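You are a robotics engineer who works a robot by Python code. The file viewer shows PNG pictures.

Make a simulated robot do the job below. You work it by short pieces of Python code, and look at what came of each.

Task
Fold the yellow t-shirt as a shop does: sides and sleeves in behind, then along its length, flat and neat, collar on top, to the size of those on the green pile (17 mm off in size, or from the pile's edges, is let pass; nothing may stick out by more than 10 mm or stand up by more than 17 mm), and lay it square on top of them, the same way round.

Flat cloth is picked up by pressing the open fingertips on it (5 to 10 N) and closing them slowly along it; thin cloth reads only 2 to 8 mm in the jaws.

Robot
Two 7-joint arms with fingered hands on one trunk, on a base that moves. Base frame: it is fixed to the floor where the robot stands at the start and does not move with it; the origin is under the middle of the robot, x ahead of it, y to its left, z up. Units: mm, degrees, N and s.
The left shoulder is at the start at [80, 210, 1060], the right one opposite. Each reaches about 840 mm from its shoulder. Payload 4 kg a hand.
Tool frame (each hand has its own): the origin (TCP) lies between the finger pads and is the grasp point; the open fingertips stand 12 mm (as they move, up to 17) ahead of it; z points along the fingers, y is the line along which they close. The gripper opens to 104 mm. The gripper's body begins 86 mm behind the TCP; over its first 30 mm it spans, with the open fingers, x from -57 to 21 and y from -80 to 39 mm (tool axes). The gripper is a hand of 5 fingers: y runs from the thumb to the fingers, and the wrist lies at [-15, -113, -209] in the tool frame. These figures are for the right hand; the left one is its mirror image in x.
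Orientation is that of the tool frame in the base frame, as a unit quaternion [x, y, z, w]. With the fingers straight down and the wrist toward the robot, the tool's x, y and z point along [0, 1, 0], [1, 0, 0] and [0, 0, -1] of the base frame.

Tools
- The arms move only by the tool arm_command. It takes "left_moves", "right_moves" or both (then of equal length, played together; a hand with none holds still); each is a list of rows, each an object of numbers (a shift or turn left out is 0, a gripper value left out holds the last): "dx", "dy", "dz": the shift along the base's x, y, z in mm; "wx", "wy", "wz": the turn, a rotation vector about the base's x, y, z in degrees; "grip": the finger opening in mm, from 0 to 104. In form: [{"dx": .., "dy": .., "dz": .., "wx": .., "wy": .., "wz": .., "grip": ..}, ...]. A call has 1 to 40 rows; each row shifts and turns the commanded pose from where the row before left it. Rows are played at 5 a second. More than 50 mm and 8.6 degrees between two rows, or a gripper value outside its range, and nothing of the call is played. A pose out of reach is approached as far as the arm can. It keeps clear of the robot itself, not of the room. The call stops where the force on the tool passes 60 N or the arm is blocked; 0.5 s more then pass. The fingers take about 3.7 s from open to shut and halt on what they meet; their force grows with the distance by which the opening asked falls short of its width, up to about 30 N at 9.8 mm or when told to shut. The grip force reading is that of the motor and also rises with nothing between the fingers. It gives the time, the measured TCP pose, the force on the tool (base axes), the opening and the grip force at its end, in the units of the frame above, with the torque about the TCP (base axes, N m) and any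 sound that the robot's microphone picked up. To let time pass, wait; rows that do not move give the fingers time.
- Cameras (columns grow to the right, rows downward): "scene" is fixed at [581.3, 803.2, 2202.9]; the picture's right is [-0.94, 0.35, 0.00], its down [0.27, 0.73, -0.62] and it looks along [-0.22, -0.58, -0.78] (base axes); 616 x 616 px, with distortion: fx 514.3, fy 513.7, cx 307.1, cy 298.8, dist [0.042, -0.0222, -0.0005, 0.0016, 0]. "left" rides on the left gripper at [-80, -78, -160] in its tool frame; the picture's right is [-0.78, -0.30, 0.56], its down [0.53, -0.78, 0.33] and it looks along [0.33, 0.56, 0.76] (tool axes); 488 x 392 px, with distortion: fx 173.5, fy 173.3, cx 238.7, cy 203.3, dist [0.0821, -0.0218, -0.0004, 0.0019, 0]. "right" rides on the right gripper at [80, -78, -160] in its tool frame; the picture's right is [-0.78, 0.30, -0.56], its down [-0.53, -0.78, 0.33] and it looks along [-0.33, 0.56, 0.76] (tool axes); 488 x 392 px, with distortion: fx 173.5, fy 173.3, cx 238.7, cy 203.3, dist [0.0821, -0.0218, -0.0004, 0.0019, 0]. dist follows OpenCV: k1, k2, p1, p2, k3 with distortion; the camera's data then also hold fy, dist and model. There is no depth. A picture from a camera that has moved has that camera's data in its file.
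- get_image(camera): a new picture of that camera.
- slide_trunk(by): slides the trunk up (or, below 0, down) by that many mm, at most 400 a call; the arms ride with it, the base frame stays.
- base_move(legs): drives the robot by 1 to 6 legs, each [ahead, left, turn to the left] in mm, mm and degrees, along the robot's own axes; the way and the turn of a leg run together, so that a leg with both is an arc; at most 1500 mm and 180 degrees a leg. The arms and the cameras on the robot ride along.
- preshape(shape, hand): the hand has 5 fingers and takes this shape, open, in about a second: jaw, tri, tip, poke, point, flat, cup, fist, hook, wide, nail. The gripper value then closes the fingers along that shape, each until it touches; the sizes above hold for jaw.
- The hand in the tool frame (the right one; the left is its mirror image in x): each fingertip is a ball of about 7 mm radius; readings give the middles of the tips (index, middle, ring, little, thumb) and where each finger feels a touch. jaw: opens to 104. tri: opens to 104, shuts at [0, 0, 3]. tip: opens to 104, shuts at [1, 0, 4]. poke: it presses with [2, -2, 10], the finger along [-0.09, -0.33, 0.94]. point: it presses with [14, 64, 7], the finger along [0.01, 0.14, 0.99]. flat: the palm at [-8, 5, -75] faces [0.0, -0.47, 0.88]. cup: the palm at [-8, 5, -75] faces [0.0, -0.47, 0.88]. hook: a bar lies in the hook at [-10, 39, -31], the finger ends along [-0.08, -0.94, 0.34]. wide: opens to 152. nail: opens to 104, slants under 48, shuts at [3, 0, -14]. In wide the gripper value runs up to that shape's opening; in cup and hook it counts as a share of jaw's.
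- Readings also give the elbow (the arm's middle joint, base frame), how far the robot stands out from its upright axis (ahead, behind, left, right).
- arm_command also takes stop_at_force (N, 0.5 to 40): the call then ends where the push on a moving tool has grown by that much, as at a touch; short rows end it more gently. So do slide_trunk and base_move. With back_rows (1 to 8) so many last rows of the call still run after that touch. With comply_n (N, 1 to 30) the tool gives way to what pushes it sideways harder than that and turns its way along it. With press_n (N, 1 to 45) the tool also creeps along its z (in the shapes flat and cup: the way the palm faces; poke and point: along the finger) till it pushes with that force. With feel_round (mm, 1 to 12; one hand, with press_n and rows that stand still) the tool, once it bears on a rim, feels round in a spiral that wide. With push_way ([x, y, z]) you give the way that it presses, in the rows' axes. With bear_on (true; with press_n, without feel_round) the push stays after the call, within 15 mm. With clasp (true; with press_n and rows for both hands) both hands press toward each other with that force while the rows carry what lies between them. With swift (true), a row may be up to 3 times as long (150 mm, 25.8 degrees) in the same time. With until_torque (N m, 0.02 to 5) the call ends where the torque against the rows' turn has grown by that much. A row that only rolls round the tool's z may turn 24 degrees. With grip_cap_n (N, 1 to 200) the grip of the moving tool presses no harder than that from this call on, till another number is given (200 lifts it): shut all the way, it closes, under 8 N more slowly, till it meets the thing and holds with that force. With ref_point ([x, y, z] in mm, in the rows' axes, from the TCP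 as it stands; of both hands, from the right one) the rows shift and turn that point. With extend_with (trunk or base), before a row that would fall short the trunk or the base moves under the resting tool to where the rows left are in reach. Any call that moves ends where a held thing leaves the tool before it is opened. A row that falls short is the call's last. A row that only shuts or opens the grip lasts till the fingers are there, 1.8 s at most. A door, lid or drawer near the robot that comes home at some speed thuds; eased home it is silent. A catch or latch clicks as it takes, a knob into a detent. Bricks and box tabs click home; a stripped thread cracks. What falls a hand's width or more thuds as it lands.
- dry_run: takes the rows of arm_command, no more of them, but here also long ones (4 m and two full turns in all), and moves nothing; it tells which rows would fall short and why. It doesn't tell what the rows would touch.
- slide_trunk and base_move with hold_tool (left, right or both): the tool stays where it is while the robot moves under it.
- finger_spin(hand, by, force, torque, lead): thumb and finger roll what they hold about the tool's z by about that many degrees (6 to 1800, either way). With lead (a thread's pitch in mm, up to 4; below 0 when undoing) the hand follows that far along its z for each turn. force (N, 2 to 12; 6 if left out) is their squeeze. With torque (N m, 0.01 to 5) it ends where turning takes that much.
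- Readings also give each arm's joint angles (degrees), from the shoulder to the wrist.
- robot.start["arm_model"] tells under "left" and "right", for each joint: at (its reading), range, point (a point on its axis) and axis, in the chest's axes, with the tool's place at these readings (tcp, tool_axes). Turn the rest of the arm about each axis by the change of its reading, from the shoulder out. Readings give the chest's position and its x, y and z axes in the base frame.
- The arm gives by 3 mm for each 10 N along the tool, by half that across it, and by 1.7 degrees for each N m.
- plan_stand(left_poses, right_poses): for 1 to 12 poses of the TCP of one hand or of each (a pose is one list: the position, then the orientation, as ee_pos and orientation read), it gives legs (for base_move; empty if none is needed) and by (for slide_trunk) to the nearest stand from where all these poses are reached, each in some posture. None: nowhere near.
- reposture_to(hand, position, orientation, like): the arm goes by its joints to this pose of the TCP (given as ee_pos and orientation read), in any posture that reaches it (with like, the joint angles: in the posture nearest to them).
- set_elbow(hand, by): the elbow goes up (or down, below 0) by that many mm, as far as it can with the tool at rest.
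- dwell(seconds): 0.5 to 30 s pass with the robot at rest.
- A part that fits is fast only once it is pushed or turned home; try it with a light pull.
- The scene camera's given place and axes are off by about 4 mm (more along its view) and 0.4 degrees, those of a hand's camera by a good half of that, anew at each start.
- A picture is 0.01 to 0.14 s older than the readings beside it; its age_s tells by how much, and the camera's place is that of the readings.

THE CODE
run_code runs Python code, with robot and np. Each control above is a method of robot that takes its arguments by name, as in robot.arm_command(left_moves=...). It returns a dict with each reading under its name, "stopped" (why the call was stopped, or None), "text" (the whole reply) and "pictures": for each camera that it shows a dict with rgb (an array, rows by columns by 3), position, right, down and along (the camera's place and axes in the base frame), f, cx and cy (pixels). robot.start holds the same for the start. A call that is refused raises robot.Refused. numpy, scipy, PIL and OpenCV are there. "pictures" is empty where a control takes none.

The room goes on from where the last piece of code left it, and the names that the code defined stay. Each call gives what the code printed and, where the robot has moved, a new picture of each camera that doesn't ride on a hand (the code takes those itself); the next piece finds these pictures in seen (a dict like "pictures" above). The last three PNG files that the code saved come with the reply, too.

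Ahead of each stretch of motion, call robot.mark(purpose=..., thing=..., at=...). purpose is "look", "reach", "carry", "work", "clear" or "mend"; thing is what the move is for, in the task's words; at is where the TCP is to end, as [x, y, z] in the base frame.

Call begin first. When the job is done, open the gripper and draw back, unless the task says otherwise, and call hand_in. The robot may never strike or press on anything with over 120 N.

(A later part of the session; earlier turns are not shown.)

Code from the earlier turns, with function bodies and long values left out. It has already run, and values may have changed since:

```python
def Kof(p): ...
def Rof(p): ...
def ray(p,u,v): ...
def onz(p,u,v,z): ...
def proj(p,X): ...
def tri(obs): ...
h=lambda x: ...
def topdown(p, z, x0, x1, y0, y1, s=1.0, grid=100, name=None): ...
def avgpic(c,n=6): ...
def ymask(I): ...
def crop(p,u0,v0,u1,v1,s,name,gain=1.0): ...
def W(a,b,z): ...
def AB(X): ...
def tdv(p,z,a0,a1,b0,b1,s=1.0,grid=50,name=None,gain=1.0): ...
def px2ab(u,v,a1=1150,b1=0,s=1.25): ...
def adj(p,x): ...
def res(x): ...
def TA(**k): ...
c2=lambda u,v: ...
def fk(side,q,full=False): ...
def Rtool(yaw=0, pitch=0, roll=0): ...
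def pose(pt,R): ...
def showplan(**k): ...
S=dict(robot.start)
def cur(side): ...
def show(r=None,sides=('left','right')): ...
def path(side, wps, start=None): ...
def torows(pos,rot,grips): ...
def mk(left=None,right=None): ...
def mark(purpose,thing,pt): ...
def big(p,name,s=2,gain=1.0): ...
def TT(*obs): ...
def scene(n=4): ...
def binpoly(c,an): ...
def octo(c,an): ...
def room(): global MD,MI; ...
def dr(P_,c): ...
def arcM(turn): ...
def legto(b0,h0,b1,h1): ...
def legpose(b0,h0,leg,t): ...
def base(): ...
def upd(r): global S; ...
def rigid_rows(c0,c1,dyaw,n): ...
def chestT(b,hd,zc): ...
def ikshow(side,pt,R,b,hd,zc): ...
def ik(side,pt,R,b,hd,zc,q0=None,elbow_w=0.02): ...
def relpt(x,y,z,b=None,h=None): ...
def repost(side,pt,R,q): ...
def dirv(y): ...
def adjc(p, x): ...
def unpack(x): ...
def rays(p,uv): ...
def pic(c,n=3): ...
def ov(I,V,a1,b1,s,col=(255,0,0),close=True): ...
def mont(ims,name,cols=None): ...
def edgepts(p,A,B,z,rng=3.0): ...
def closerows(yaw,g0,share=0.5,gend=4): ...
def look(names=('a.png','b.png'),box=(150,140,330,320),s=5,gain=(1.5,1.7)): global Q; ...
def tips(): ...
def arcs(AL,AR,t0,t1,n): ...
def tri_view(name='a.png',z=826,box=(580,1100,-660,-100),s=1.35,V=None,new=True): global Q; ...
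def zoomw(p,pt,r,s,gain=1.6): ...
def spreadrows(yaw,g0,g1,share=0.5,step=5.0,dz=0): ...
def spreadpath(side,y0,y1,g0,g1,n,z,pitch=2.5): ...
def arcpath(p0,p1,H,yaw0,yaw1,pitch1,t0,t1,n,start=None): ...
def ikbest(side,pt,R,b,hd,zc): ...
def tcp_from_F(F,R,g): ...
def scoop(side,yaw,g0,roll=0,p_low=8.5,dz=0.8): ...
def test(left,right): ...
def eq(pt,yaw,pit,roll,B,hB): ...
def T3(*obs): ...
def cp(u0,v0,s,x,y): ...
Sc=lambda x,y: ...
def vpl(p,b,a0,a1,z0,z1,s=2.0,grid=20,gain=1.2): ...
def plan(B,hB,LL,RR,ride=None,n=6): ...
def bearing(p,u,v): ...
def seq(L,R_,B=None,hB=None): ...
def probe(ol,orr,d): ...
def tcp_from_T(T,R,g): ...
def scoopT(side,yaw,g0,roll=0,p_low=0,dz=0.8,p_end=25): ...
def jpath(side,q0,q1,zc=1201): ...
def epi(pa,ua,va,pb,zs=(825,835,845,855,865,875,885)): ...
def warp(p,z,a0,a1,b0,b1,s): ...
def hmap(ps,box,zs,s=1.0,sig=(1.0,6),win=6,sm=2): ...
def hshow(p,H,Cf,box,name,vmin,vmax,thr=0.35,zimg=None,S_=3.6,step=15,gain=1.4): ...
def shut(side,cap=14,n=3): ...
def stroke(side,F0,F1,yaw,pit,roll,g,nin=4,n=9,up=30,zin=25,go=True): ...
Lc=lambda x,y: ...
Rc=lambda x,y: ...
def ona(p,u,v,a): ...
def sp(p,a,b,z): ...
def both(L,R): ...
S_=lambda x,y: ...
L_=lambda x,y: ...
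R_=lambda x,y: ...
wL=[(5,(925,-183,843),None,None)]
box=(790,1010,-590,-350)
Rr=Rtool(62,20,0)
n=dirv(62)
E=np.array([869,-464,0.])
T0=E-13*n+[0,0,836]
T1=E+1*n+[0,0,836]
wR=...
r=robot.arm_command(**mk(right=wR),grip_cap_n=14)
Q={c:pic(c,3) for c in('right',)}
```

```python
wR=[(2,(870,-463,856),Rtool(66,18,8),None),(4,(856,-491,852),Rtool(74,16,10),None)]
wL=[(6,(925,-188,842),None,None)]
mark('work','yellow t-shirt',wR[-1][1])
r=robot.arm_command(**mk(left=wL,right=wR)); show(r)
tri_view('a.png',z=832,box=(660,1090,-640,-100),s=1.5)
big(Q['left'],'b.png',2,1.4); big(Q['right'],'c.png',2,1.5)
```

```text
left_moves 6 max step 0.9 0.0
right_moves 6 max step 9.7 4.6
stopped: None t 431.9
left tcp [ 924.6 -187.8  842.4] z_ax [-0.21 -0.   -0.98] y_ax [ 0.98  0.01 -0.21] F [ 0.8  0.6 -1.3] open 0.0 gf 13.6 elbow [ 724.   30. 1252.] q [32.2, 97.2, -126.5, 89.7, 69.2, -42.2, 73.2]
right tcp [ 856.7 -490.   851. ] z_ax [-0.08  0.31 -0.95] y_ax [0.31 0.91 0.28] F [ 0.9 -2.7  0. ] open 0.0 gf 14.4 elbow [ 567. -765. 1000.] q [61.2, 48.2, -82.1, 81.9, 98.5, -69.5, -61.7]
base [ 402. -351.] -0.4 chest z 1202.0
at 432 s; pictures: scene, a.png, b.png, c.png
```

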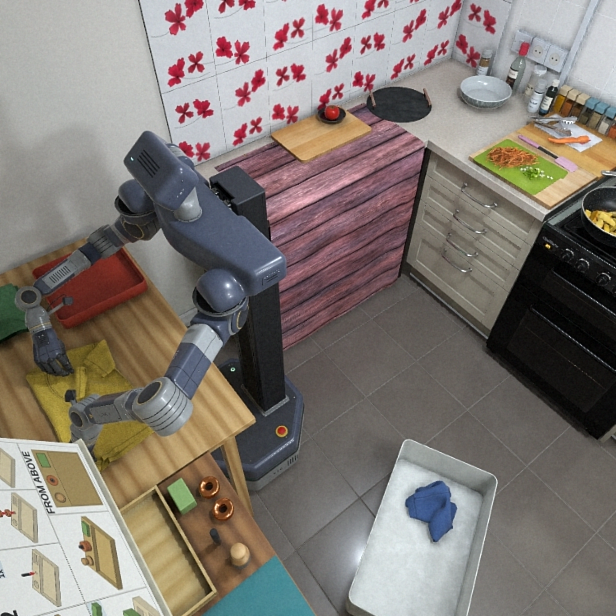

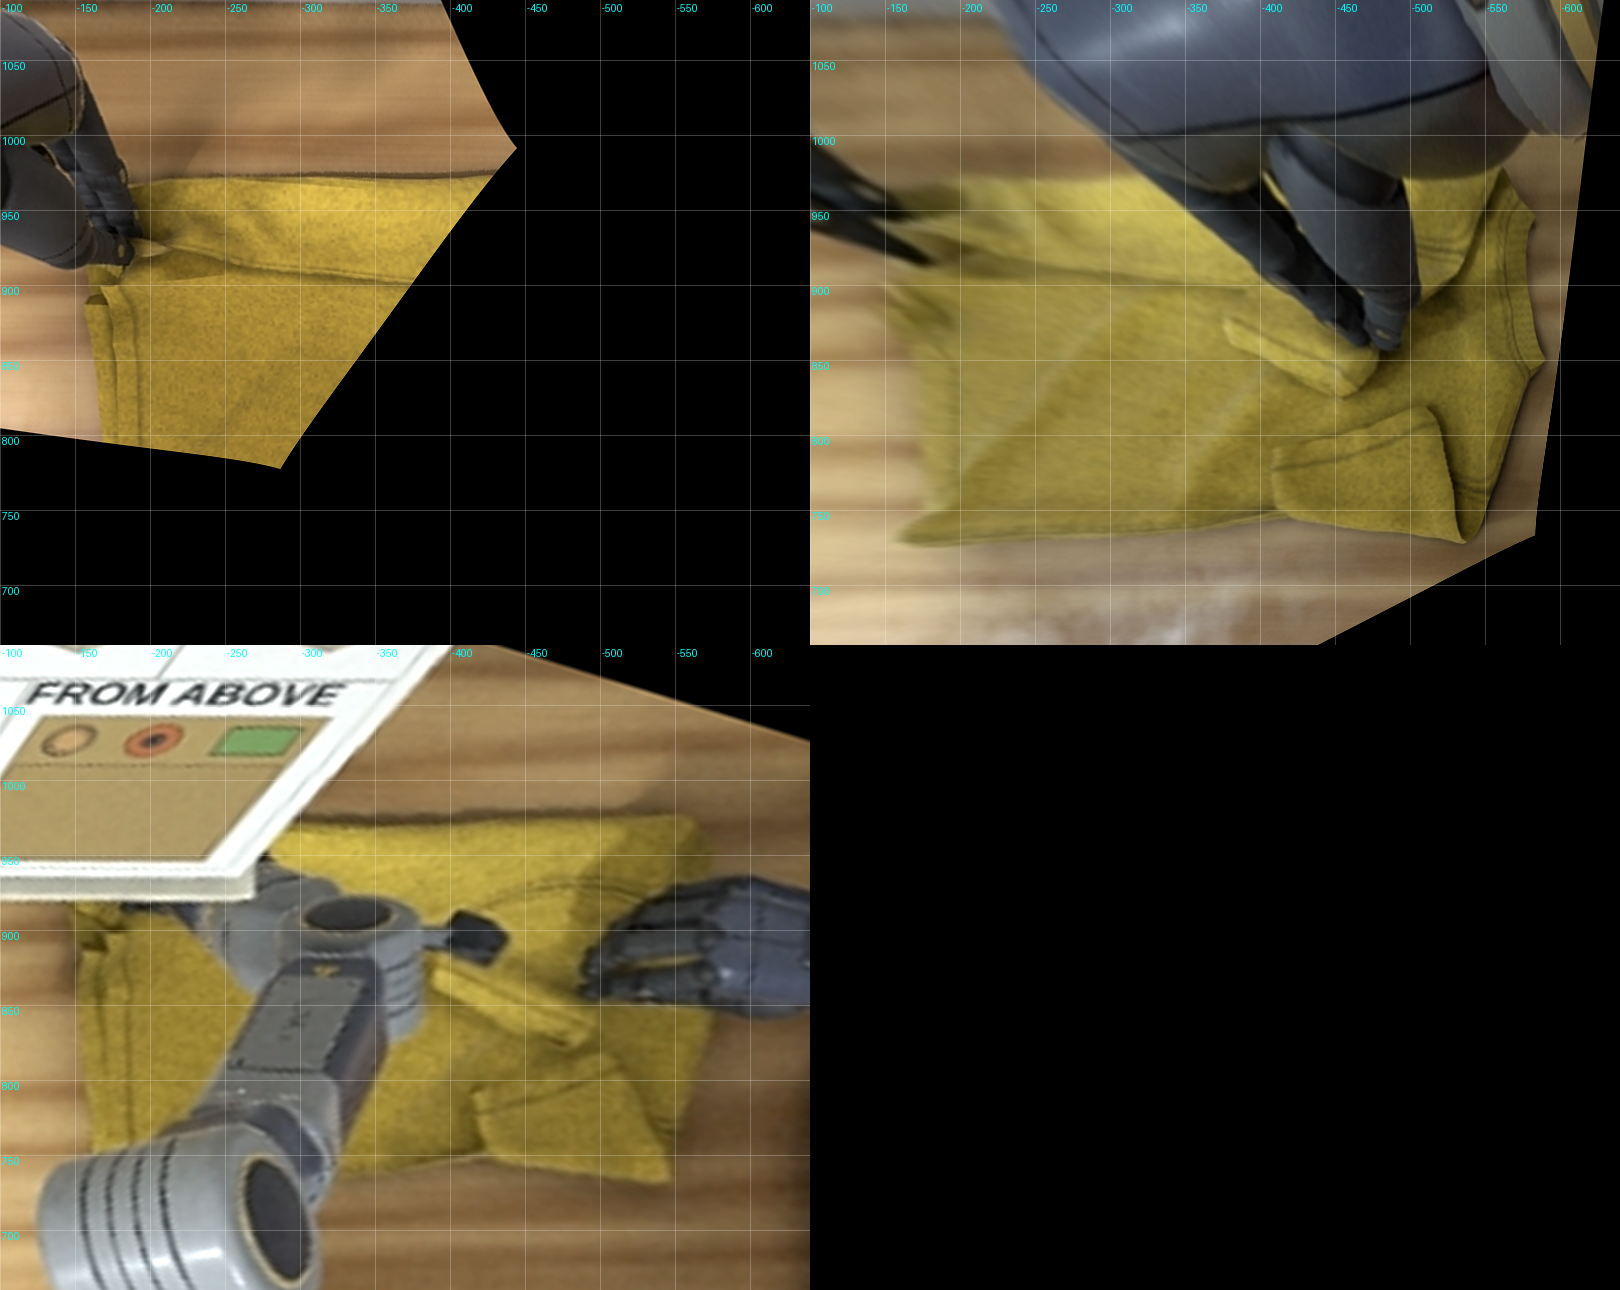

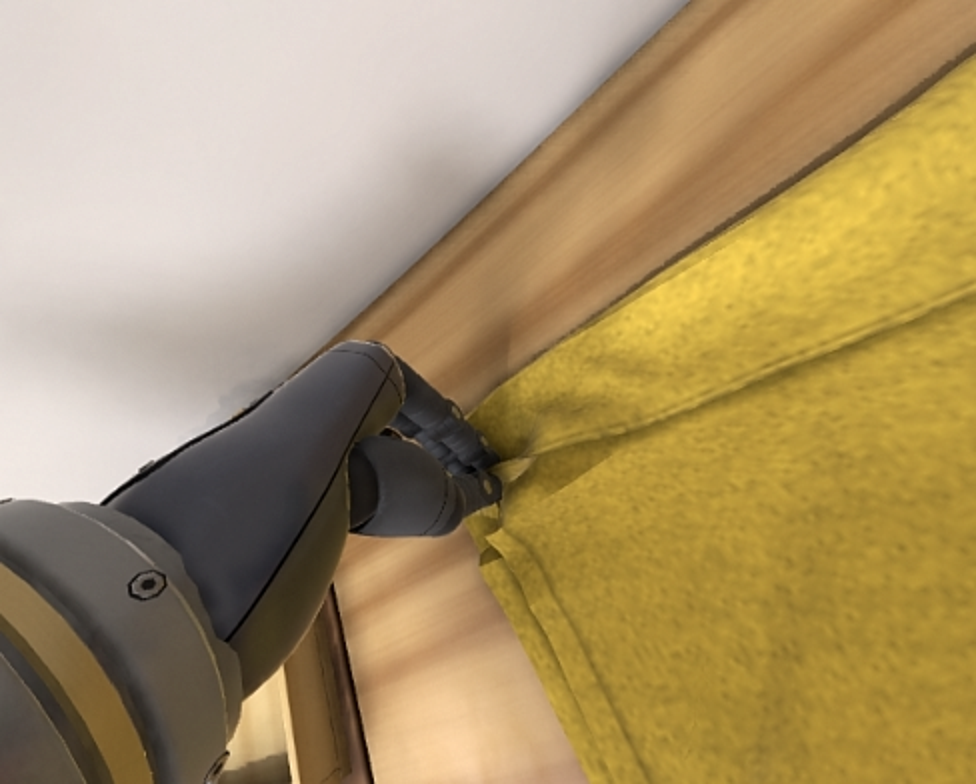

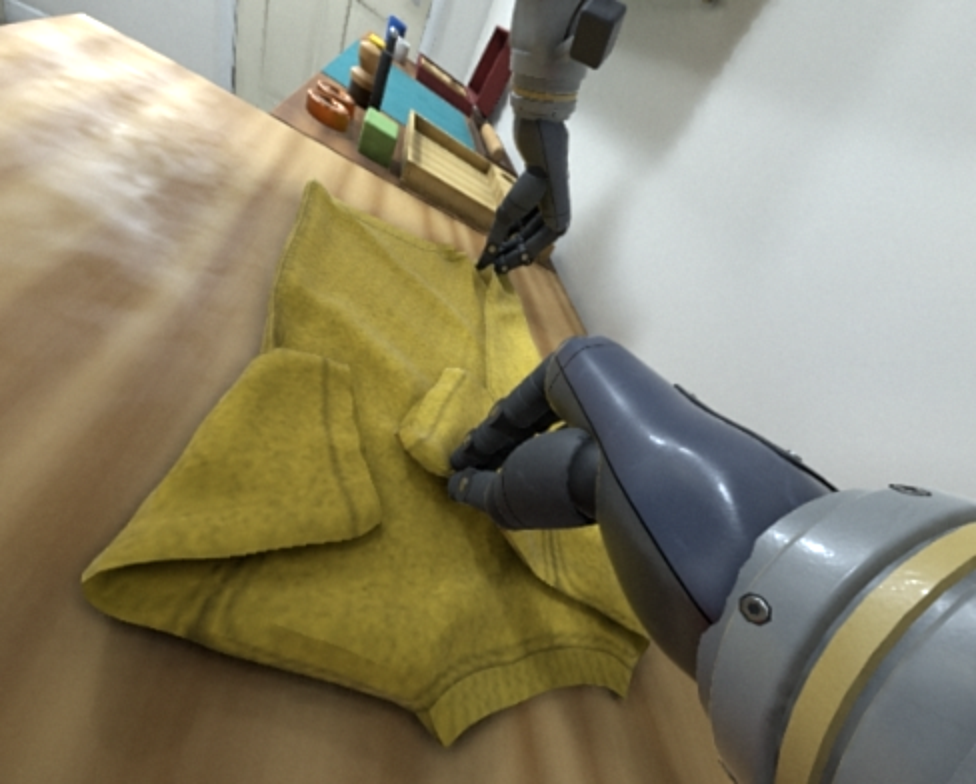

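```python
RL=Rtool(0,-20,0); RR=Rtool(76,-14,-4)
wL=[(2,(924,-187,839),Rtool(0,-14,0),None),(2,tcp_from_F((932,-187,835),RL,20),RL,22),(2,tcp_from_F((921,-187,836.5),RL,22),RL,None),(2,tcp_from_F((917,-187,832.5),RL,22),RL,None),(2,tcp_from_F((915,-187,868),RL,22),RL,None),(8,(742,-190,872),Rtool(0,12,0),36)]
wR=[(2,(858,-491,841),Rtool(74,10,3),None),(2,(858,-499,842),Rtool(75,0,0),22),(2,tcp_from_F((856,-492,838),RR,22),RR,None),(2,tcp_from_F((856,-496,832.5),RR,22),RR,None),(2,tcp_from_F((852,-497,866),RR,22),RR,None),(8,(778,-522,880),Rtool(98,18,0),32)]
test(wL,wR)
mark('reach','yellow t-shirt',wR[-1][1])
r=robot.arm_command(**mk(left=wL,right=wR)); show(r)
tri_view('a.png',z=830,box=(660,1090,-640,-100),s=1.5)
big(Q['left'],'b.png',2,1.4); big(Q['right'],'c.png',2,1.5)
```

```text
left_moves 18 max step 33.2 4.0
right_moves 18 max step 17.4 7.3
every row is in reach

left_moves 18 max step 33.2 4.0
right_moves 18 max step 17.4 7.3
stopped: None t 436.4
left tcp [ 742.5 -190.4  871.9] z_ax [ 0.21  0.   -0.98] y_ax [ 0.98 -0.    0.21] F [-0.1 -1.9 -0.6] open 35.3 gf 0.1 elbow [ 675.   87. 1171.] q [47.8, 81.2, -144.1, 136.7, -6.8, -84.1, 119.5]
right tcp [ 777.7 -522.6  880.5] z_ax [-0.05  0.3  -0.95] y_ax [-0.14  0.94  0.31] F [-0.2 -2.9  0.6] open 32.8 gf 0.0 elbow [ 534. -791. 1016.] q [71.5, 52.1, -86.5, 90.8, 106.5, -85.0, -82.5]
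base [ 402. -351.] -0.4 chest z 1201.2
at 436 s; pictures: scene, a.png, b.png, c.png
```

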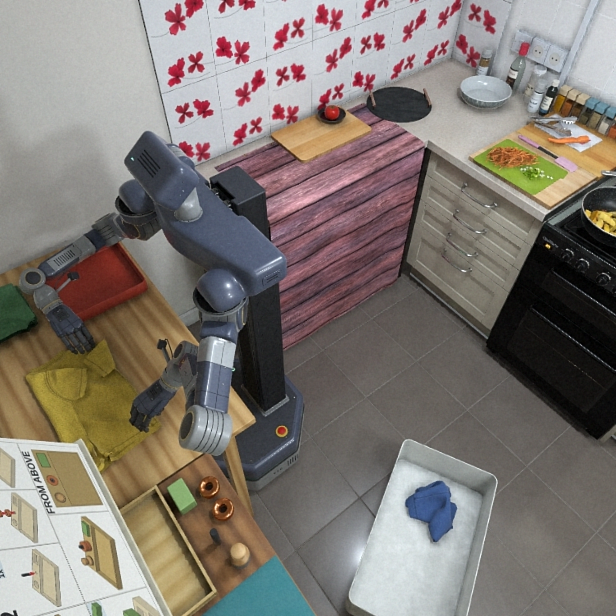

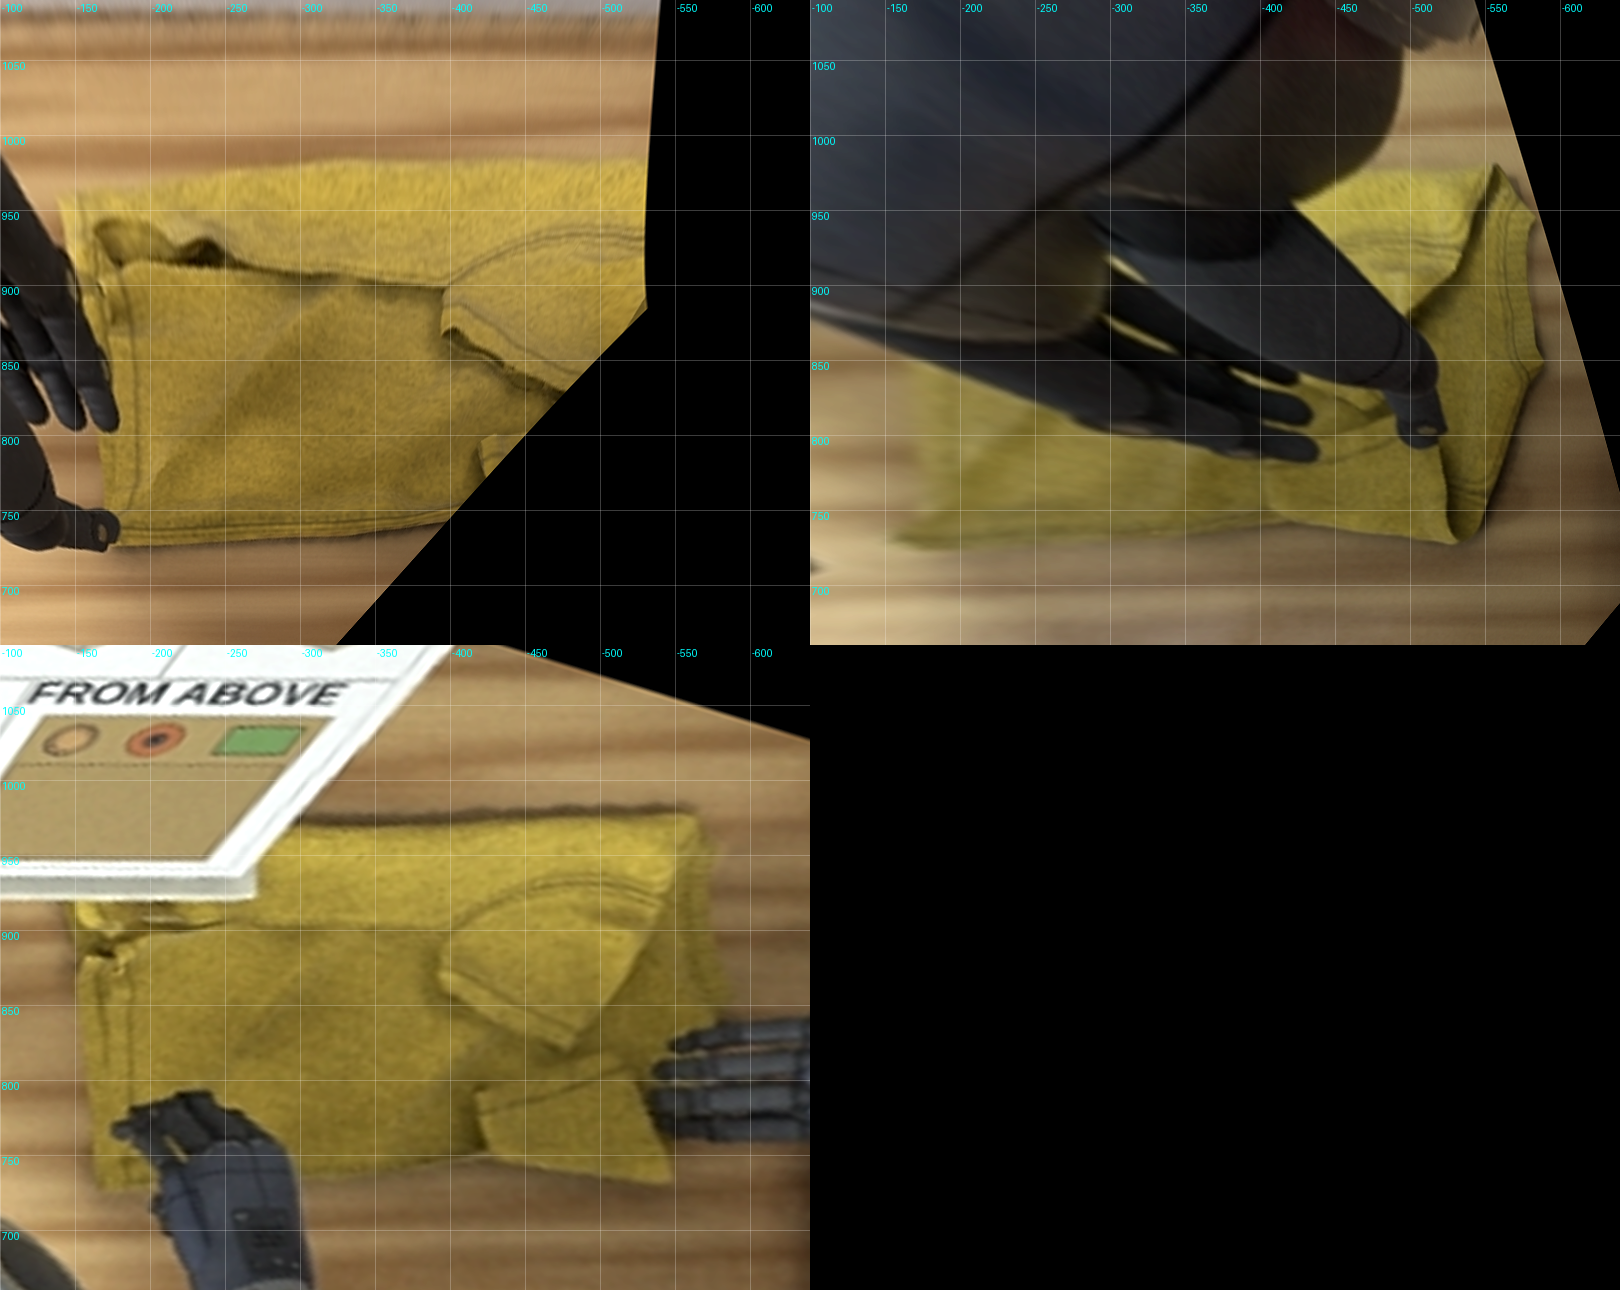

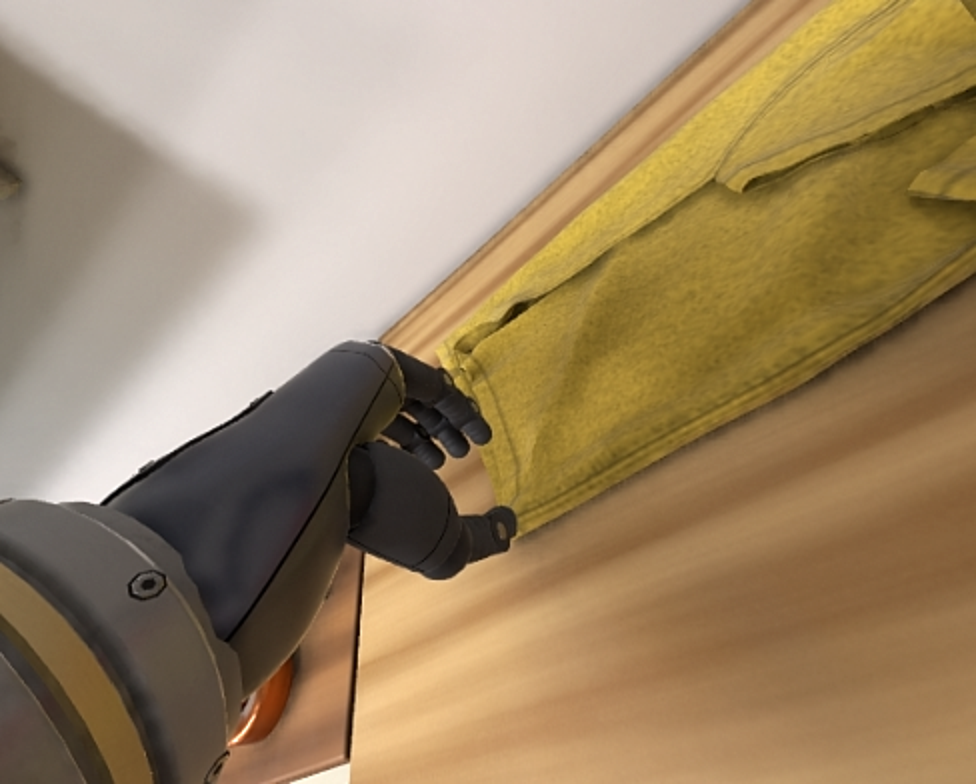

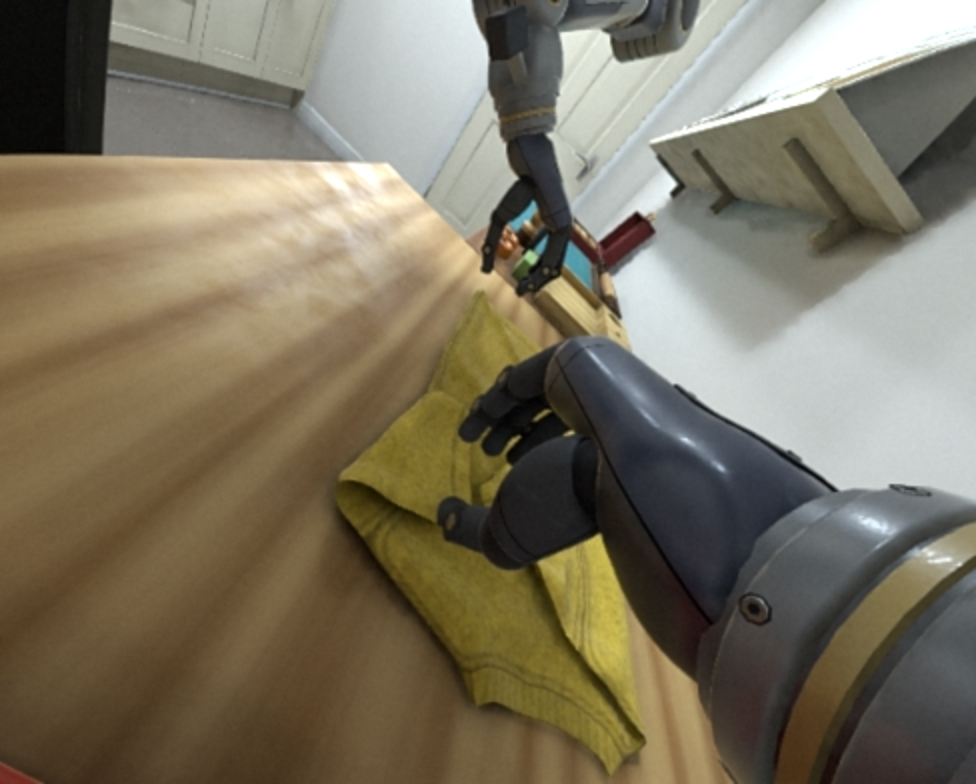

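```python
Q={c:pic(c,6) for c in('left','right','scene')}
box=(690,850,-300,-140)
H,Cf=hmap([Q['left'],Q['scene']],box,np.arange(818,852,1.0),s=1.5,sig=(1.2,6),win=5,sm=2)
hshow(Q['left'],H,Cf,box,'a.png',820,845,S_=5,gain=1.5,step=8)
box=(700,860,-590,-430)
mont([tdv(Q['right'],836,*box,5,gain=1.7),tdv(Q['scene'],836,*box,5,gain=1.3)],'b.png',2)
crop(Q['right'],155,180,285,310,7,'c.png',1.7)
```

```text
at 436 s; pictures: a.png, b.png, c.png
```

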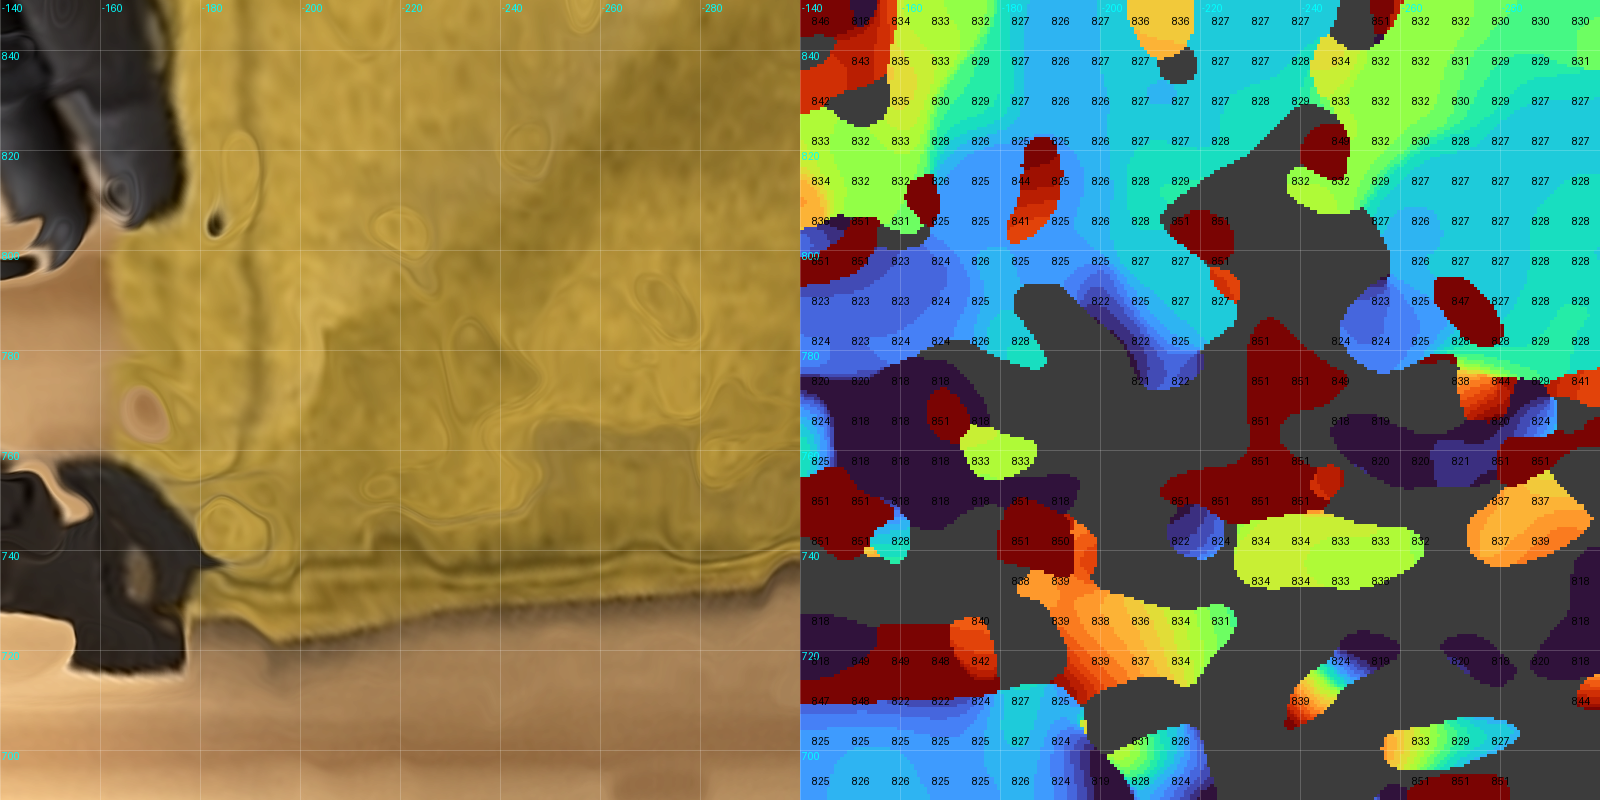

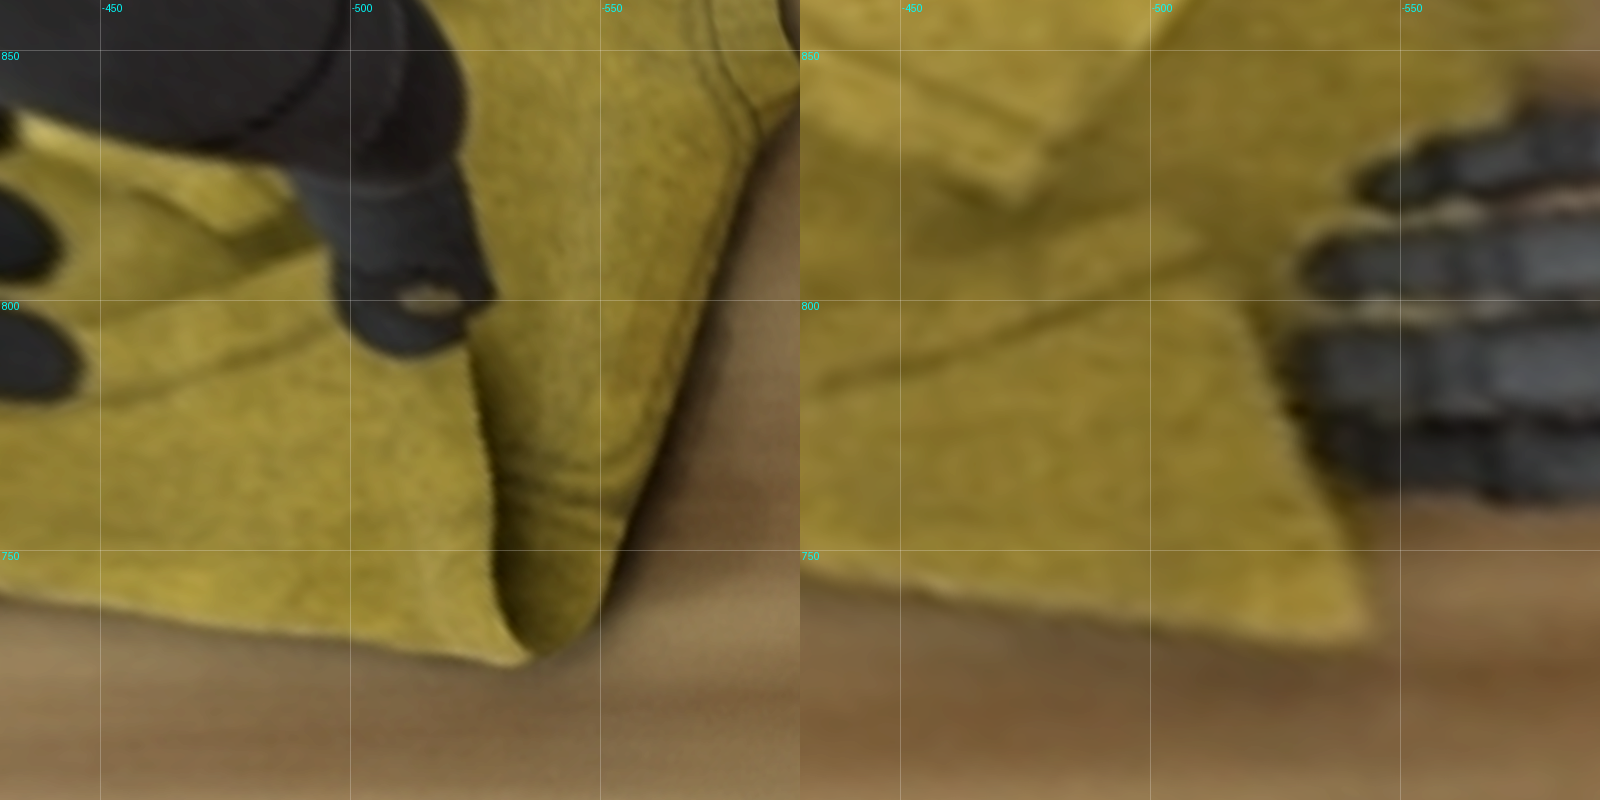

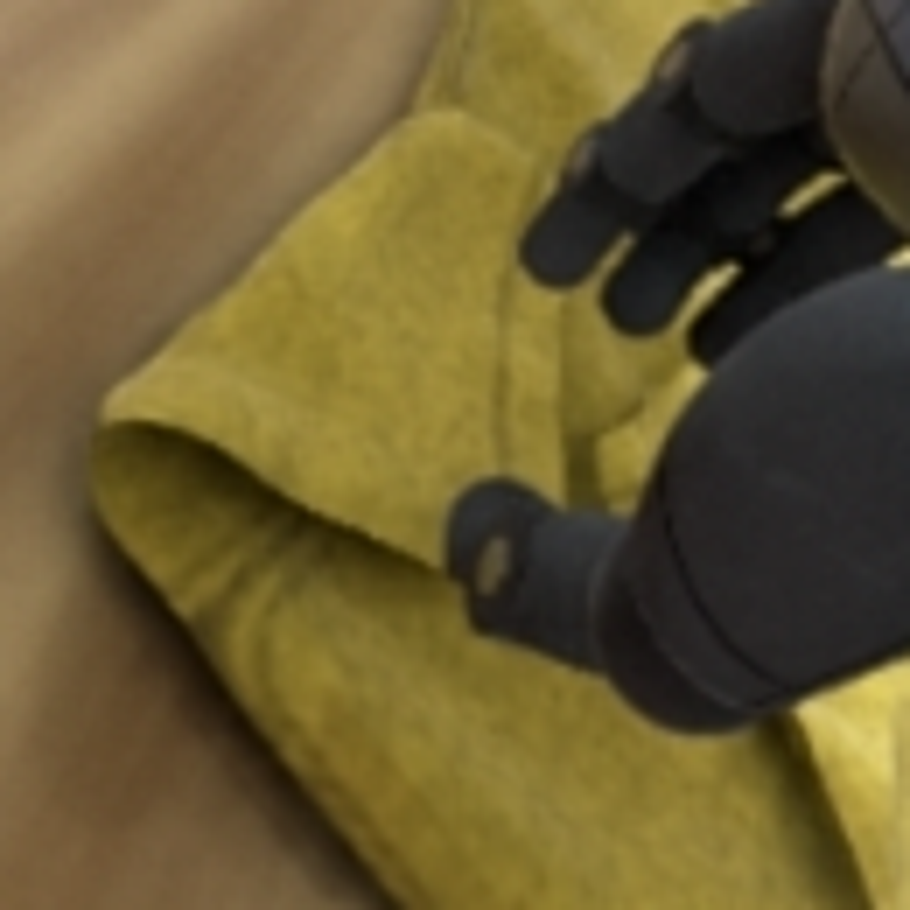

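```python
Rr=Rtool(100,22,0)
wR=[(3,tcp_from_T((751,-548,846),Rr,32),Rr,None),(1,tcp_from_T((751,-547,834.5),Rr,32),Rr,None),(2,tcp_from_T((754,-529,834.5),Rr,32),Rr,None),(3,tcp_from_T((781,-520,834.5),Rr,32),Rr,None)]
wL=[(4,(733,-192,852),Rtool(0,8,0),26),(5,(733,-192,837),Rtool(0,5,0),None)]
test(wL,wR)
mark('reach','yellow t-shirt',wR[-1][1])
r=robot.arm_command(**mk(left=wL,right=wR)); show(r)
Q={c:pic(c,4) for c in('left','right')}
crop(Q['left'],190,170,330,310,7,'a.png',1.5); crop(Q['right'],155,180,285,310,7,'b.png',1.7)
```

```text
left_moves 9 max step 6.7 1.0
right_moves 9 max step 17.2 1.5
every row is in reach

left_moves 9 max step 6.7 1.0
right_moves 9 max step 17.2 1.5
stopped: None t 438.8
left tcp [ 733.1 -191.6  837.3] z_ax [ 0.1 -0.  -1. ] y_ax [1.  0.  0.1] F [-0.4 -0.9  1.5] open 26.6 gf 0.1 elbow [ 676.   84. 1163.] q [47.2, 79.5, -144.4, 132.2, -1.6, -78.3, 119.1]
right tcp [ 776.6 -499.4  845.8] z_ax [-0.06  0.37 -0.93] y_ax [-0.16  0.91  0.37] F [-1.8 -3.4  1.2] open 32.8 gf 0.1 elbow [ 536. -772.  995.] q [69.4, 46.5, -88.1, 85.3, 105.4, -84.1, -88.7]
base [ 402. -351.] -0.4 chest z 1201.5
at 439 s; pictures: scene, a.png, b.png
```

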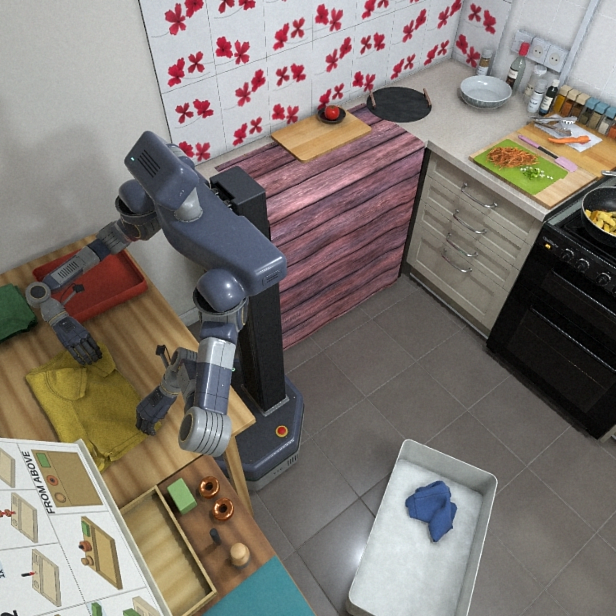

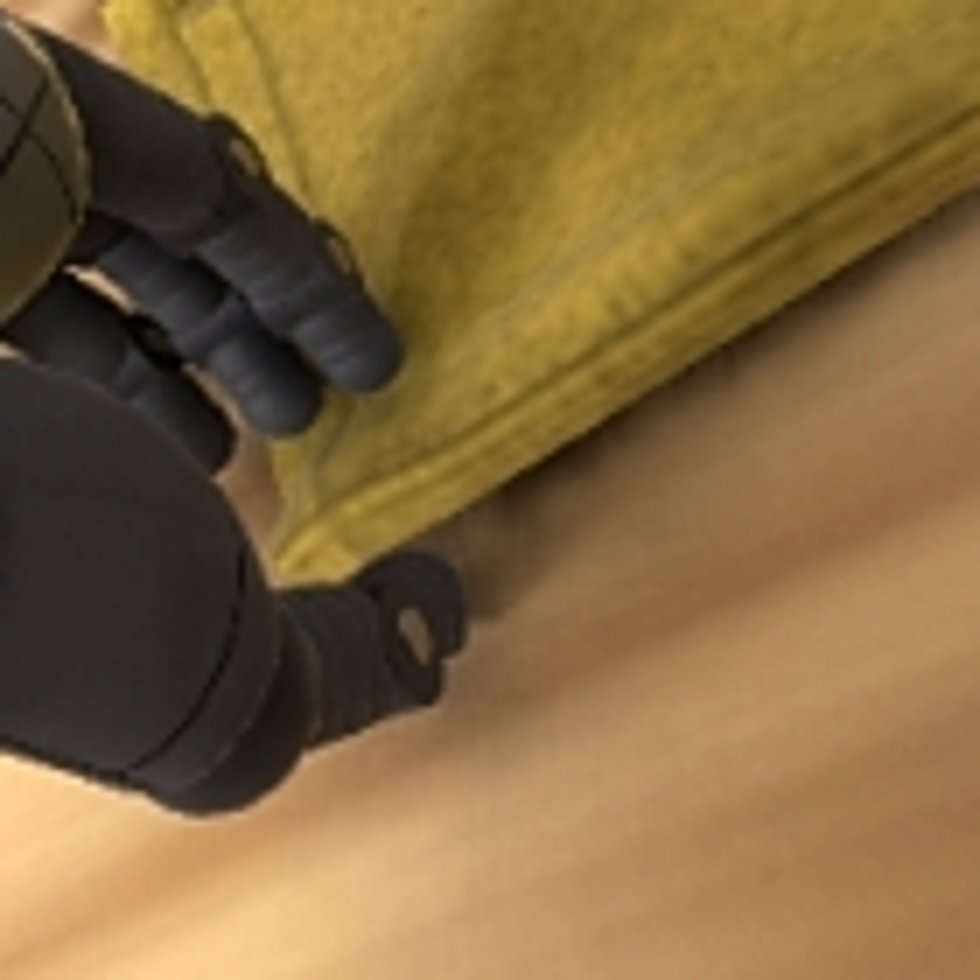

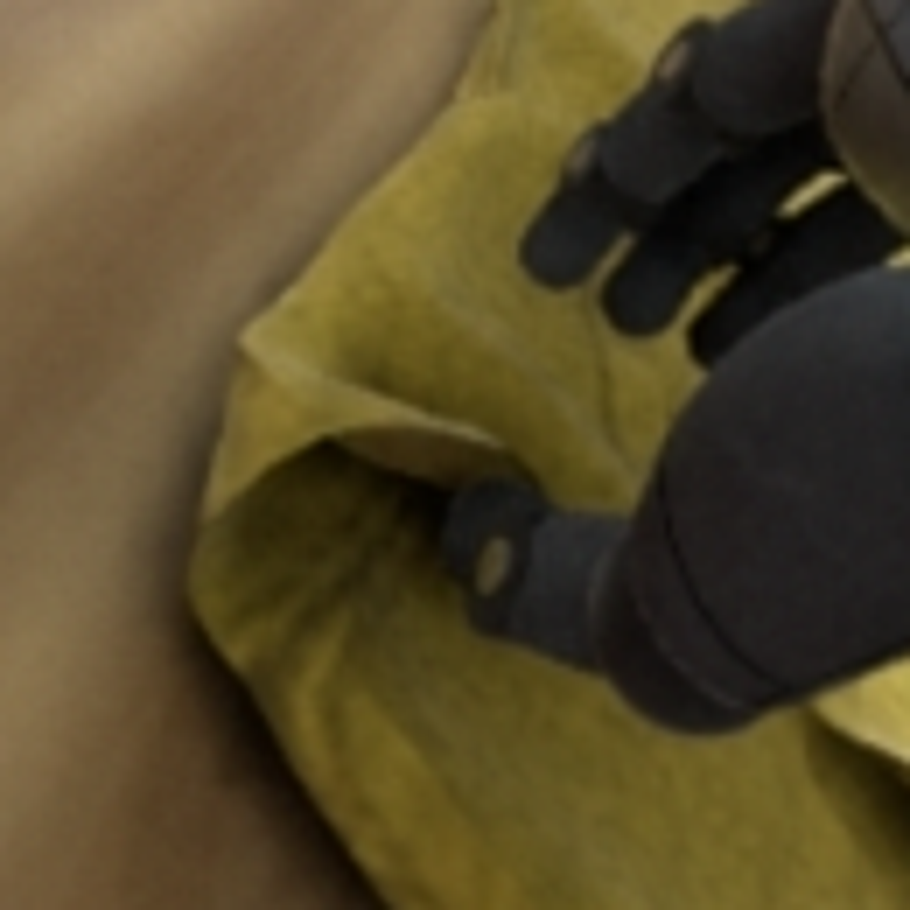

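```python
p,Rr=cur('right'); T=p+AB(Rr@np.array([0,-(32.8/2+7.3),2.2])); print(T); R2=Rtool(100,14,0)
wR=[(1,tcp_from_T(T+[0,0,0.3],Rtool(100,18,0),24),Rtool(100,18,0),24),(1,tcp_from_T(T+[0,1,0.6],R2,16),R2,16),(1,tcp_from_T(T+[0,2,1],R2,9),None,0),(1,tcp_from_T(T+[0,3,1.5],R2,4),None,None),(4,None,None,None)]
wL=[(1,(732.5,-192,836.5),None,18),(1,(732,-192,836.5),None,0),(6,None,None,None)]
r=robot.arm_command(**mk(left=wL,right=wR),grip_cap_n=14); show(r)
for s in('left','right'):
    if S[s+'_finger_force']<8: shut(s)
Q={c:pic(c,4) for c in('left','right')}
crop(Q['left'],190,170,330,310,7,'a.png',1.5); crop(Q['right'],155,180,285,310,7,'b.png',1.7)
```

```text
[ 780.26946939 -520.26026878  834.90258181]
left_moves 8 max step 1.1 0.0
right_moves 8 max step 4.3 4.0
stopped: None t 440.8
left tcp [ 732.2 -192.2  836.4] z_ax [ 0.09 -0.   -1.  ] y_ax [1.   0.   0.09] F [-0.2 -1.   1.6] open 0.0 gf 14.2 elbow [ 676.   84. 1161.] q [47.1, 79.3, -144.5, 132.2, -1.7, -78.5, 119.1]
right tcp [ 779.5 -509.3  840.4] z_ax [-0.04  0.24 -0.97] y_ax [-0.17  0.96  0.24] F [-0.3 -1.9  1.1] open 0.0 gf 8.2 elbow [ 542. -782. 1008.] q [68.8, 49.9, -90.1, 88.9, 100.6, -81.3, -84.5]
base [ 402. -351.] -0.4 chest z 1201.1
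at 441 s; pictures: scene, a.png, b.png
```

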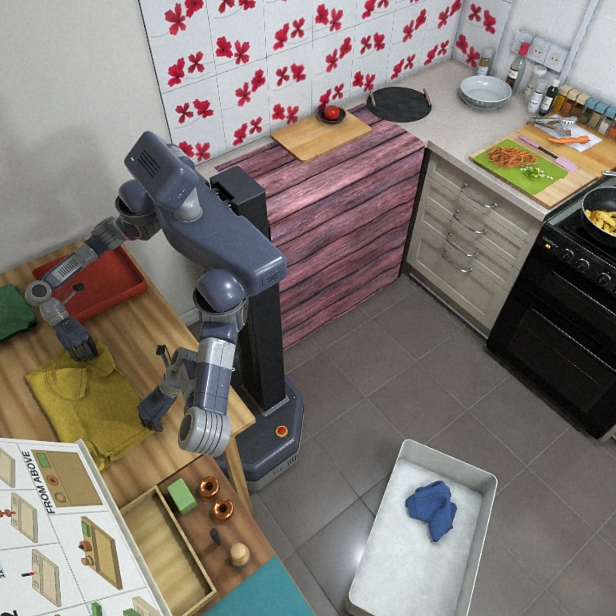

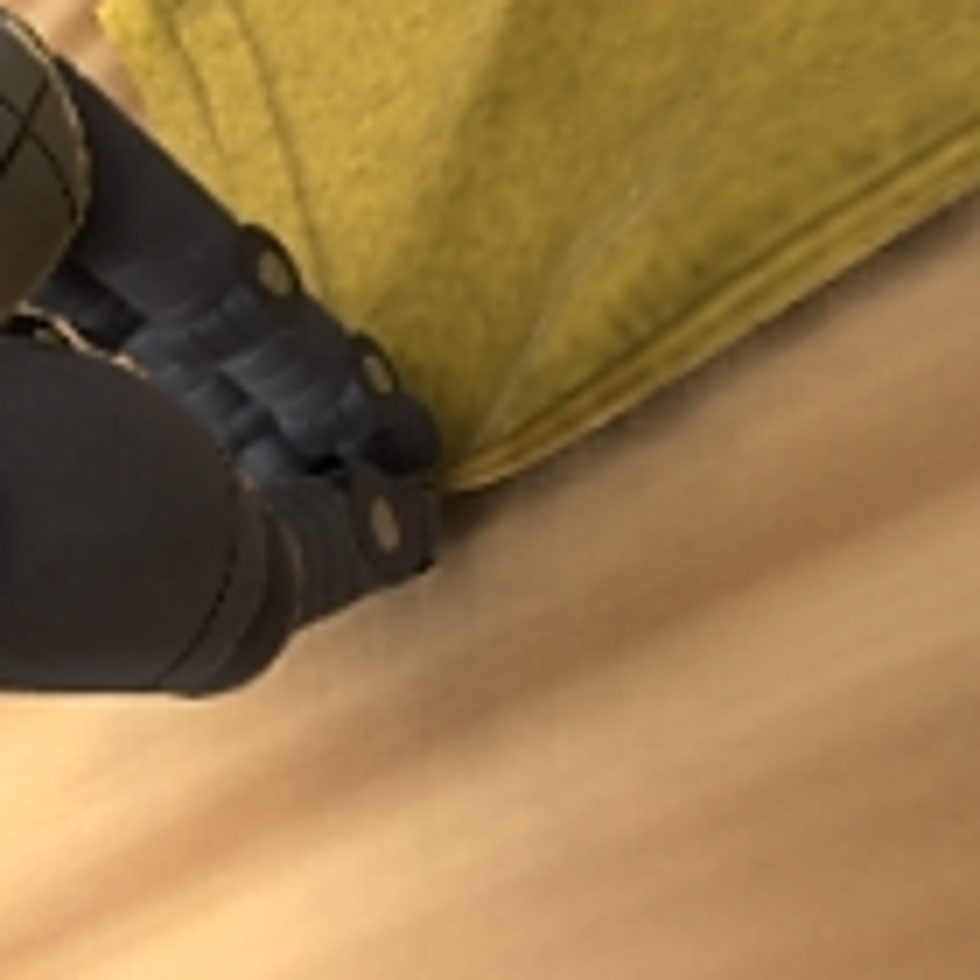

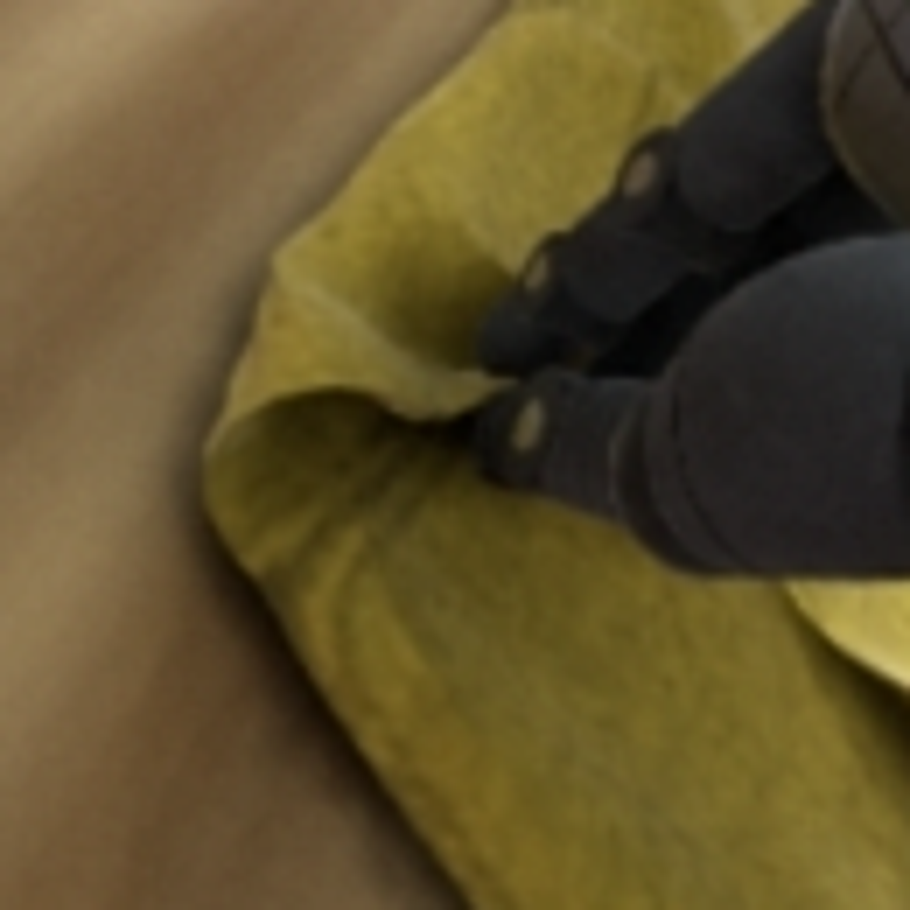

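```python
wR=[(3,(783,-508,866),Rtool(98,16,-6),None),(8,(905,-502,870),Rtool(84,16,-10),None)]
wL=[(3,(736,-186,856),Rtool(0,6,0),None),(4,(778,-182,868),Rtool(0,10,0),None),(4,(818,-182,856),Rtool(0,14,0),None)]
test(wL,wR)
mark('work','yellow t-shirt',wR[-1][1])
r=robot.arm_command(**mk(left=wL,right=wR),grip_cap_n=14); show(r)
tri_view('a.png',z=832,box=(660,1090,-640,-100),s=1.5)
big(Q['left'],'b.png',2,1.4); big(Q['right'],'c.png',2,1.5)
```

```text
left_moves 11 max step 13.4 1.0
right_moves 11 max step 24.6 2.1
every row is in reach

left_moves 11 max step 13.4 1.0
right_moves 11 max step 24.6 2.1
stopped: None t 444.4
left tcp [ 818.3 -181.4  855.8] z_ax [ 0.24  0.01 -0.97] y_ax [ 0.97 -0.    0.24] F [-1.9 -1.5 -1. ] open 0.0 gf 14.1 elbow [ 676.   88. 1190.] q [47.3, 84.9, -137.8, 124.5, -1.9, -70.5, 117.8]
right tcp [ 905.8 -501.8  870. ] z_ax [ 0.19  0.26 -0.95] y_ax [0.05 0.96 0.27] F [ 0.3 -2.2 -0.3] open 0.0 gf 13.9 elbow [ 592. -768. 1015.] q [56.5, 52.2, -77.7, 78.9, 99.2, -68.1, -80.8]
base [ 402. -351.] -0.4 chest z 1202.0
at 445 s; pictures: scene, a.png, b.png, c.png
```

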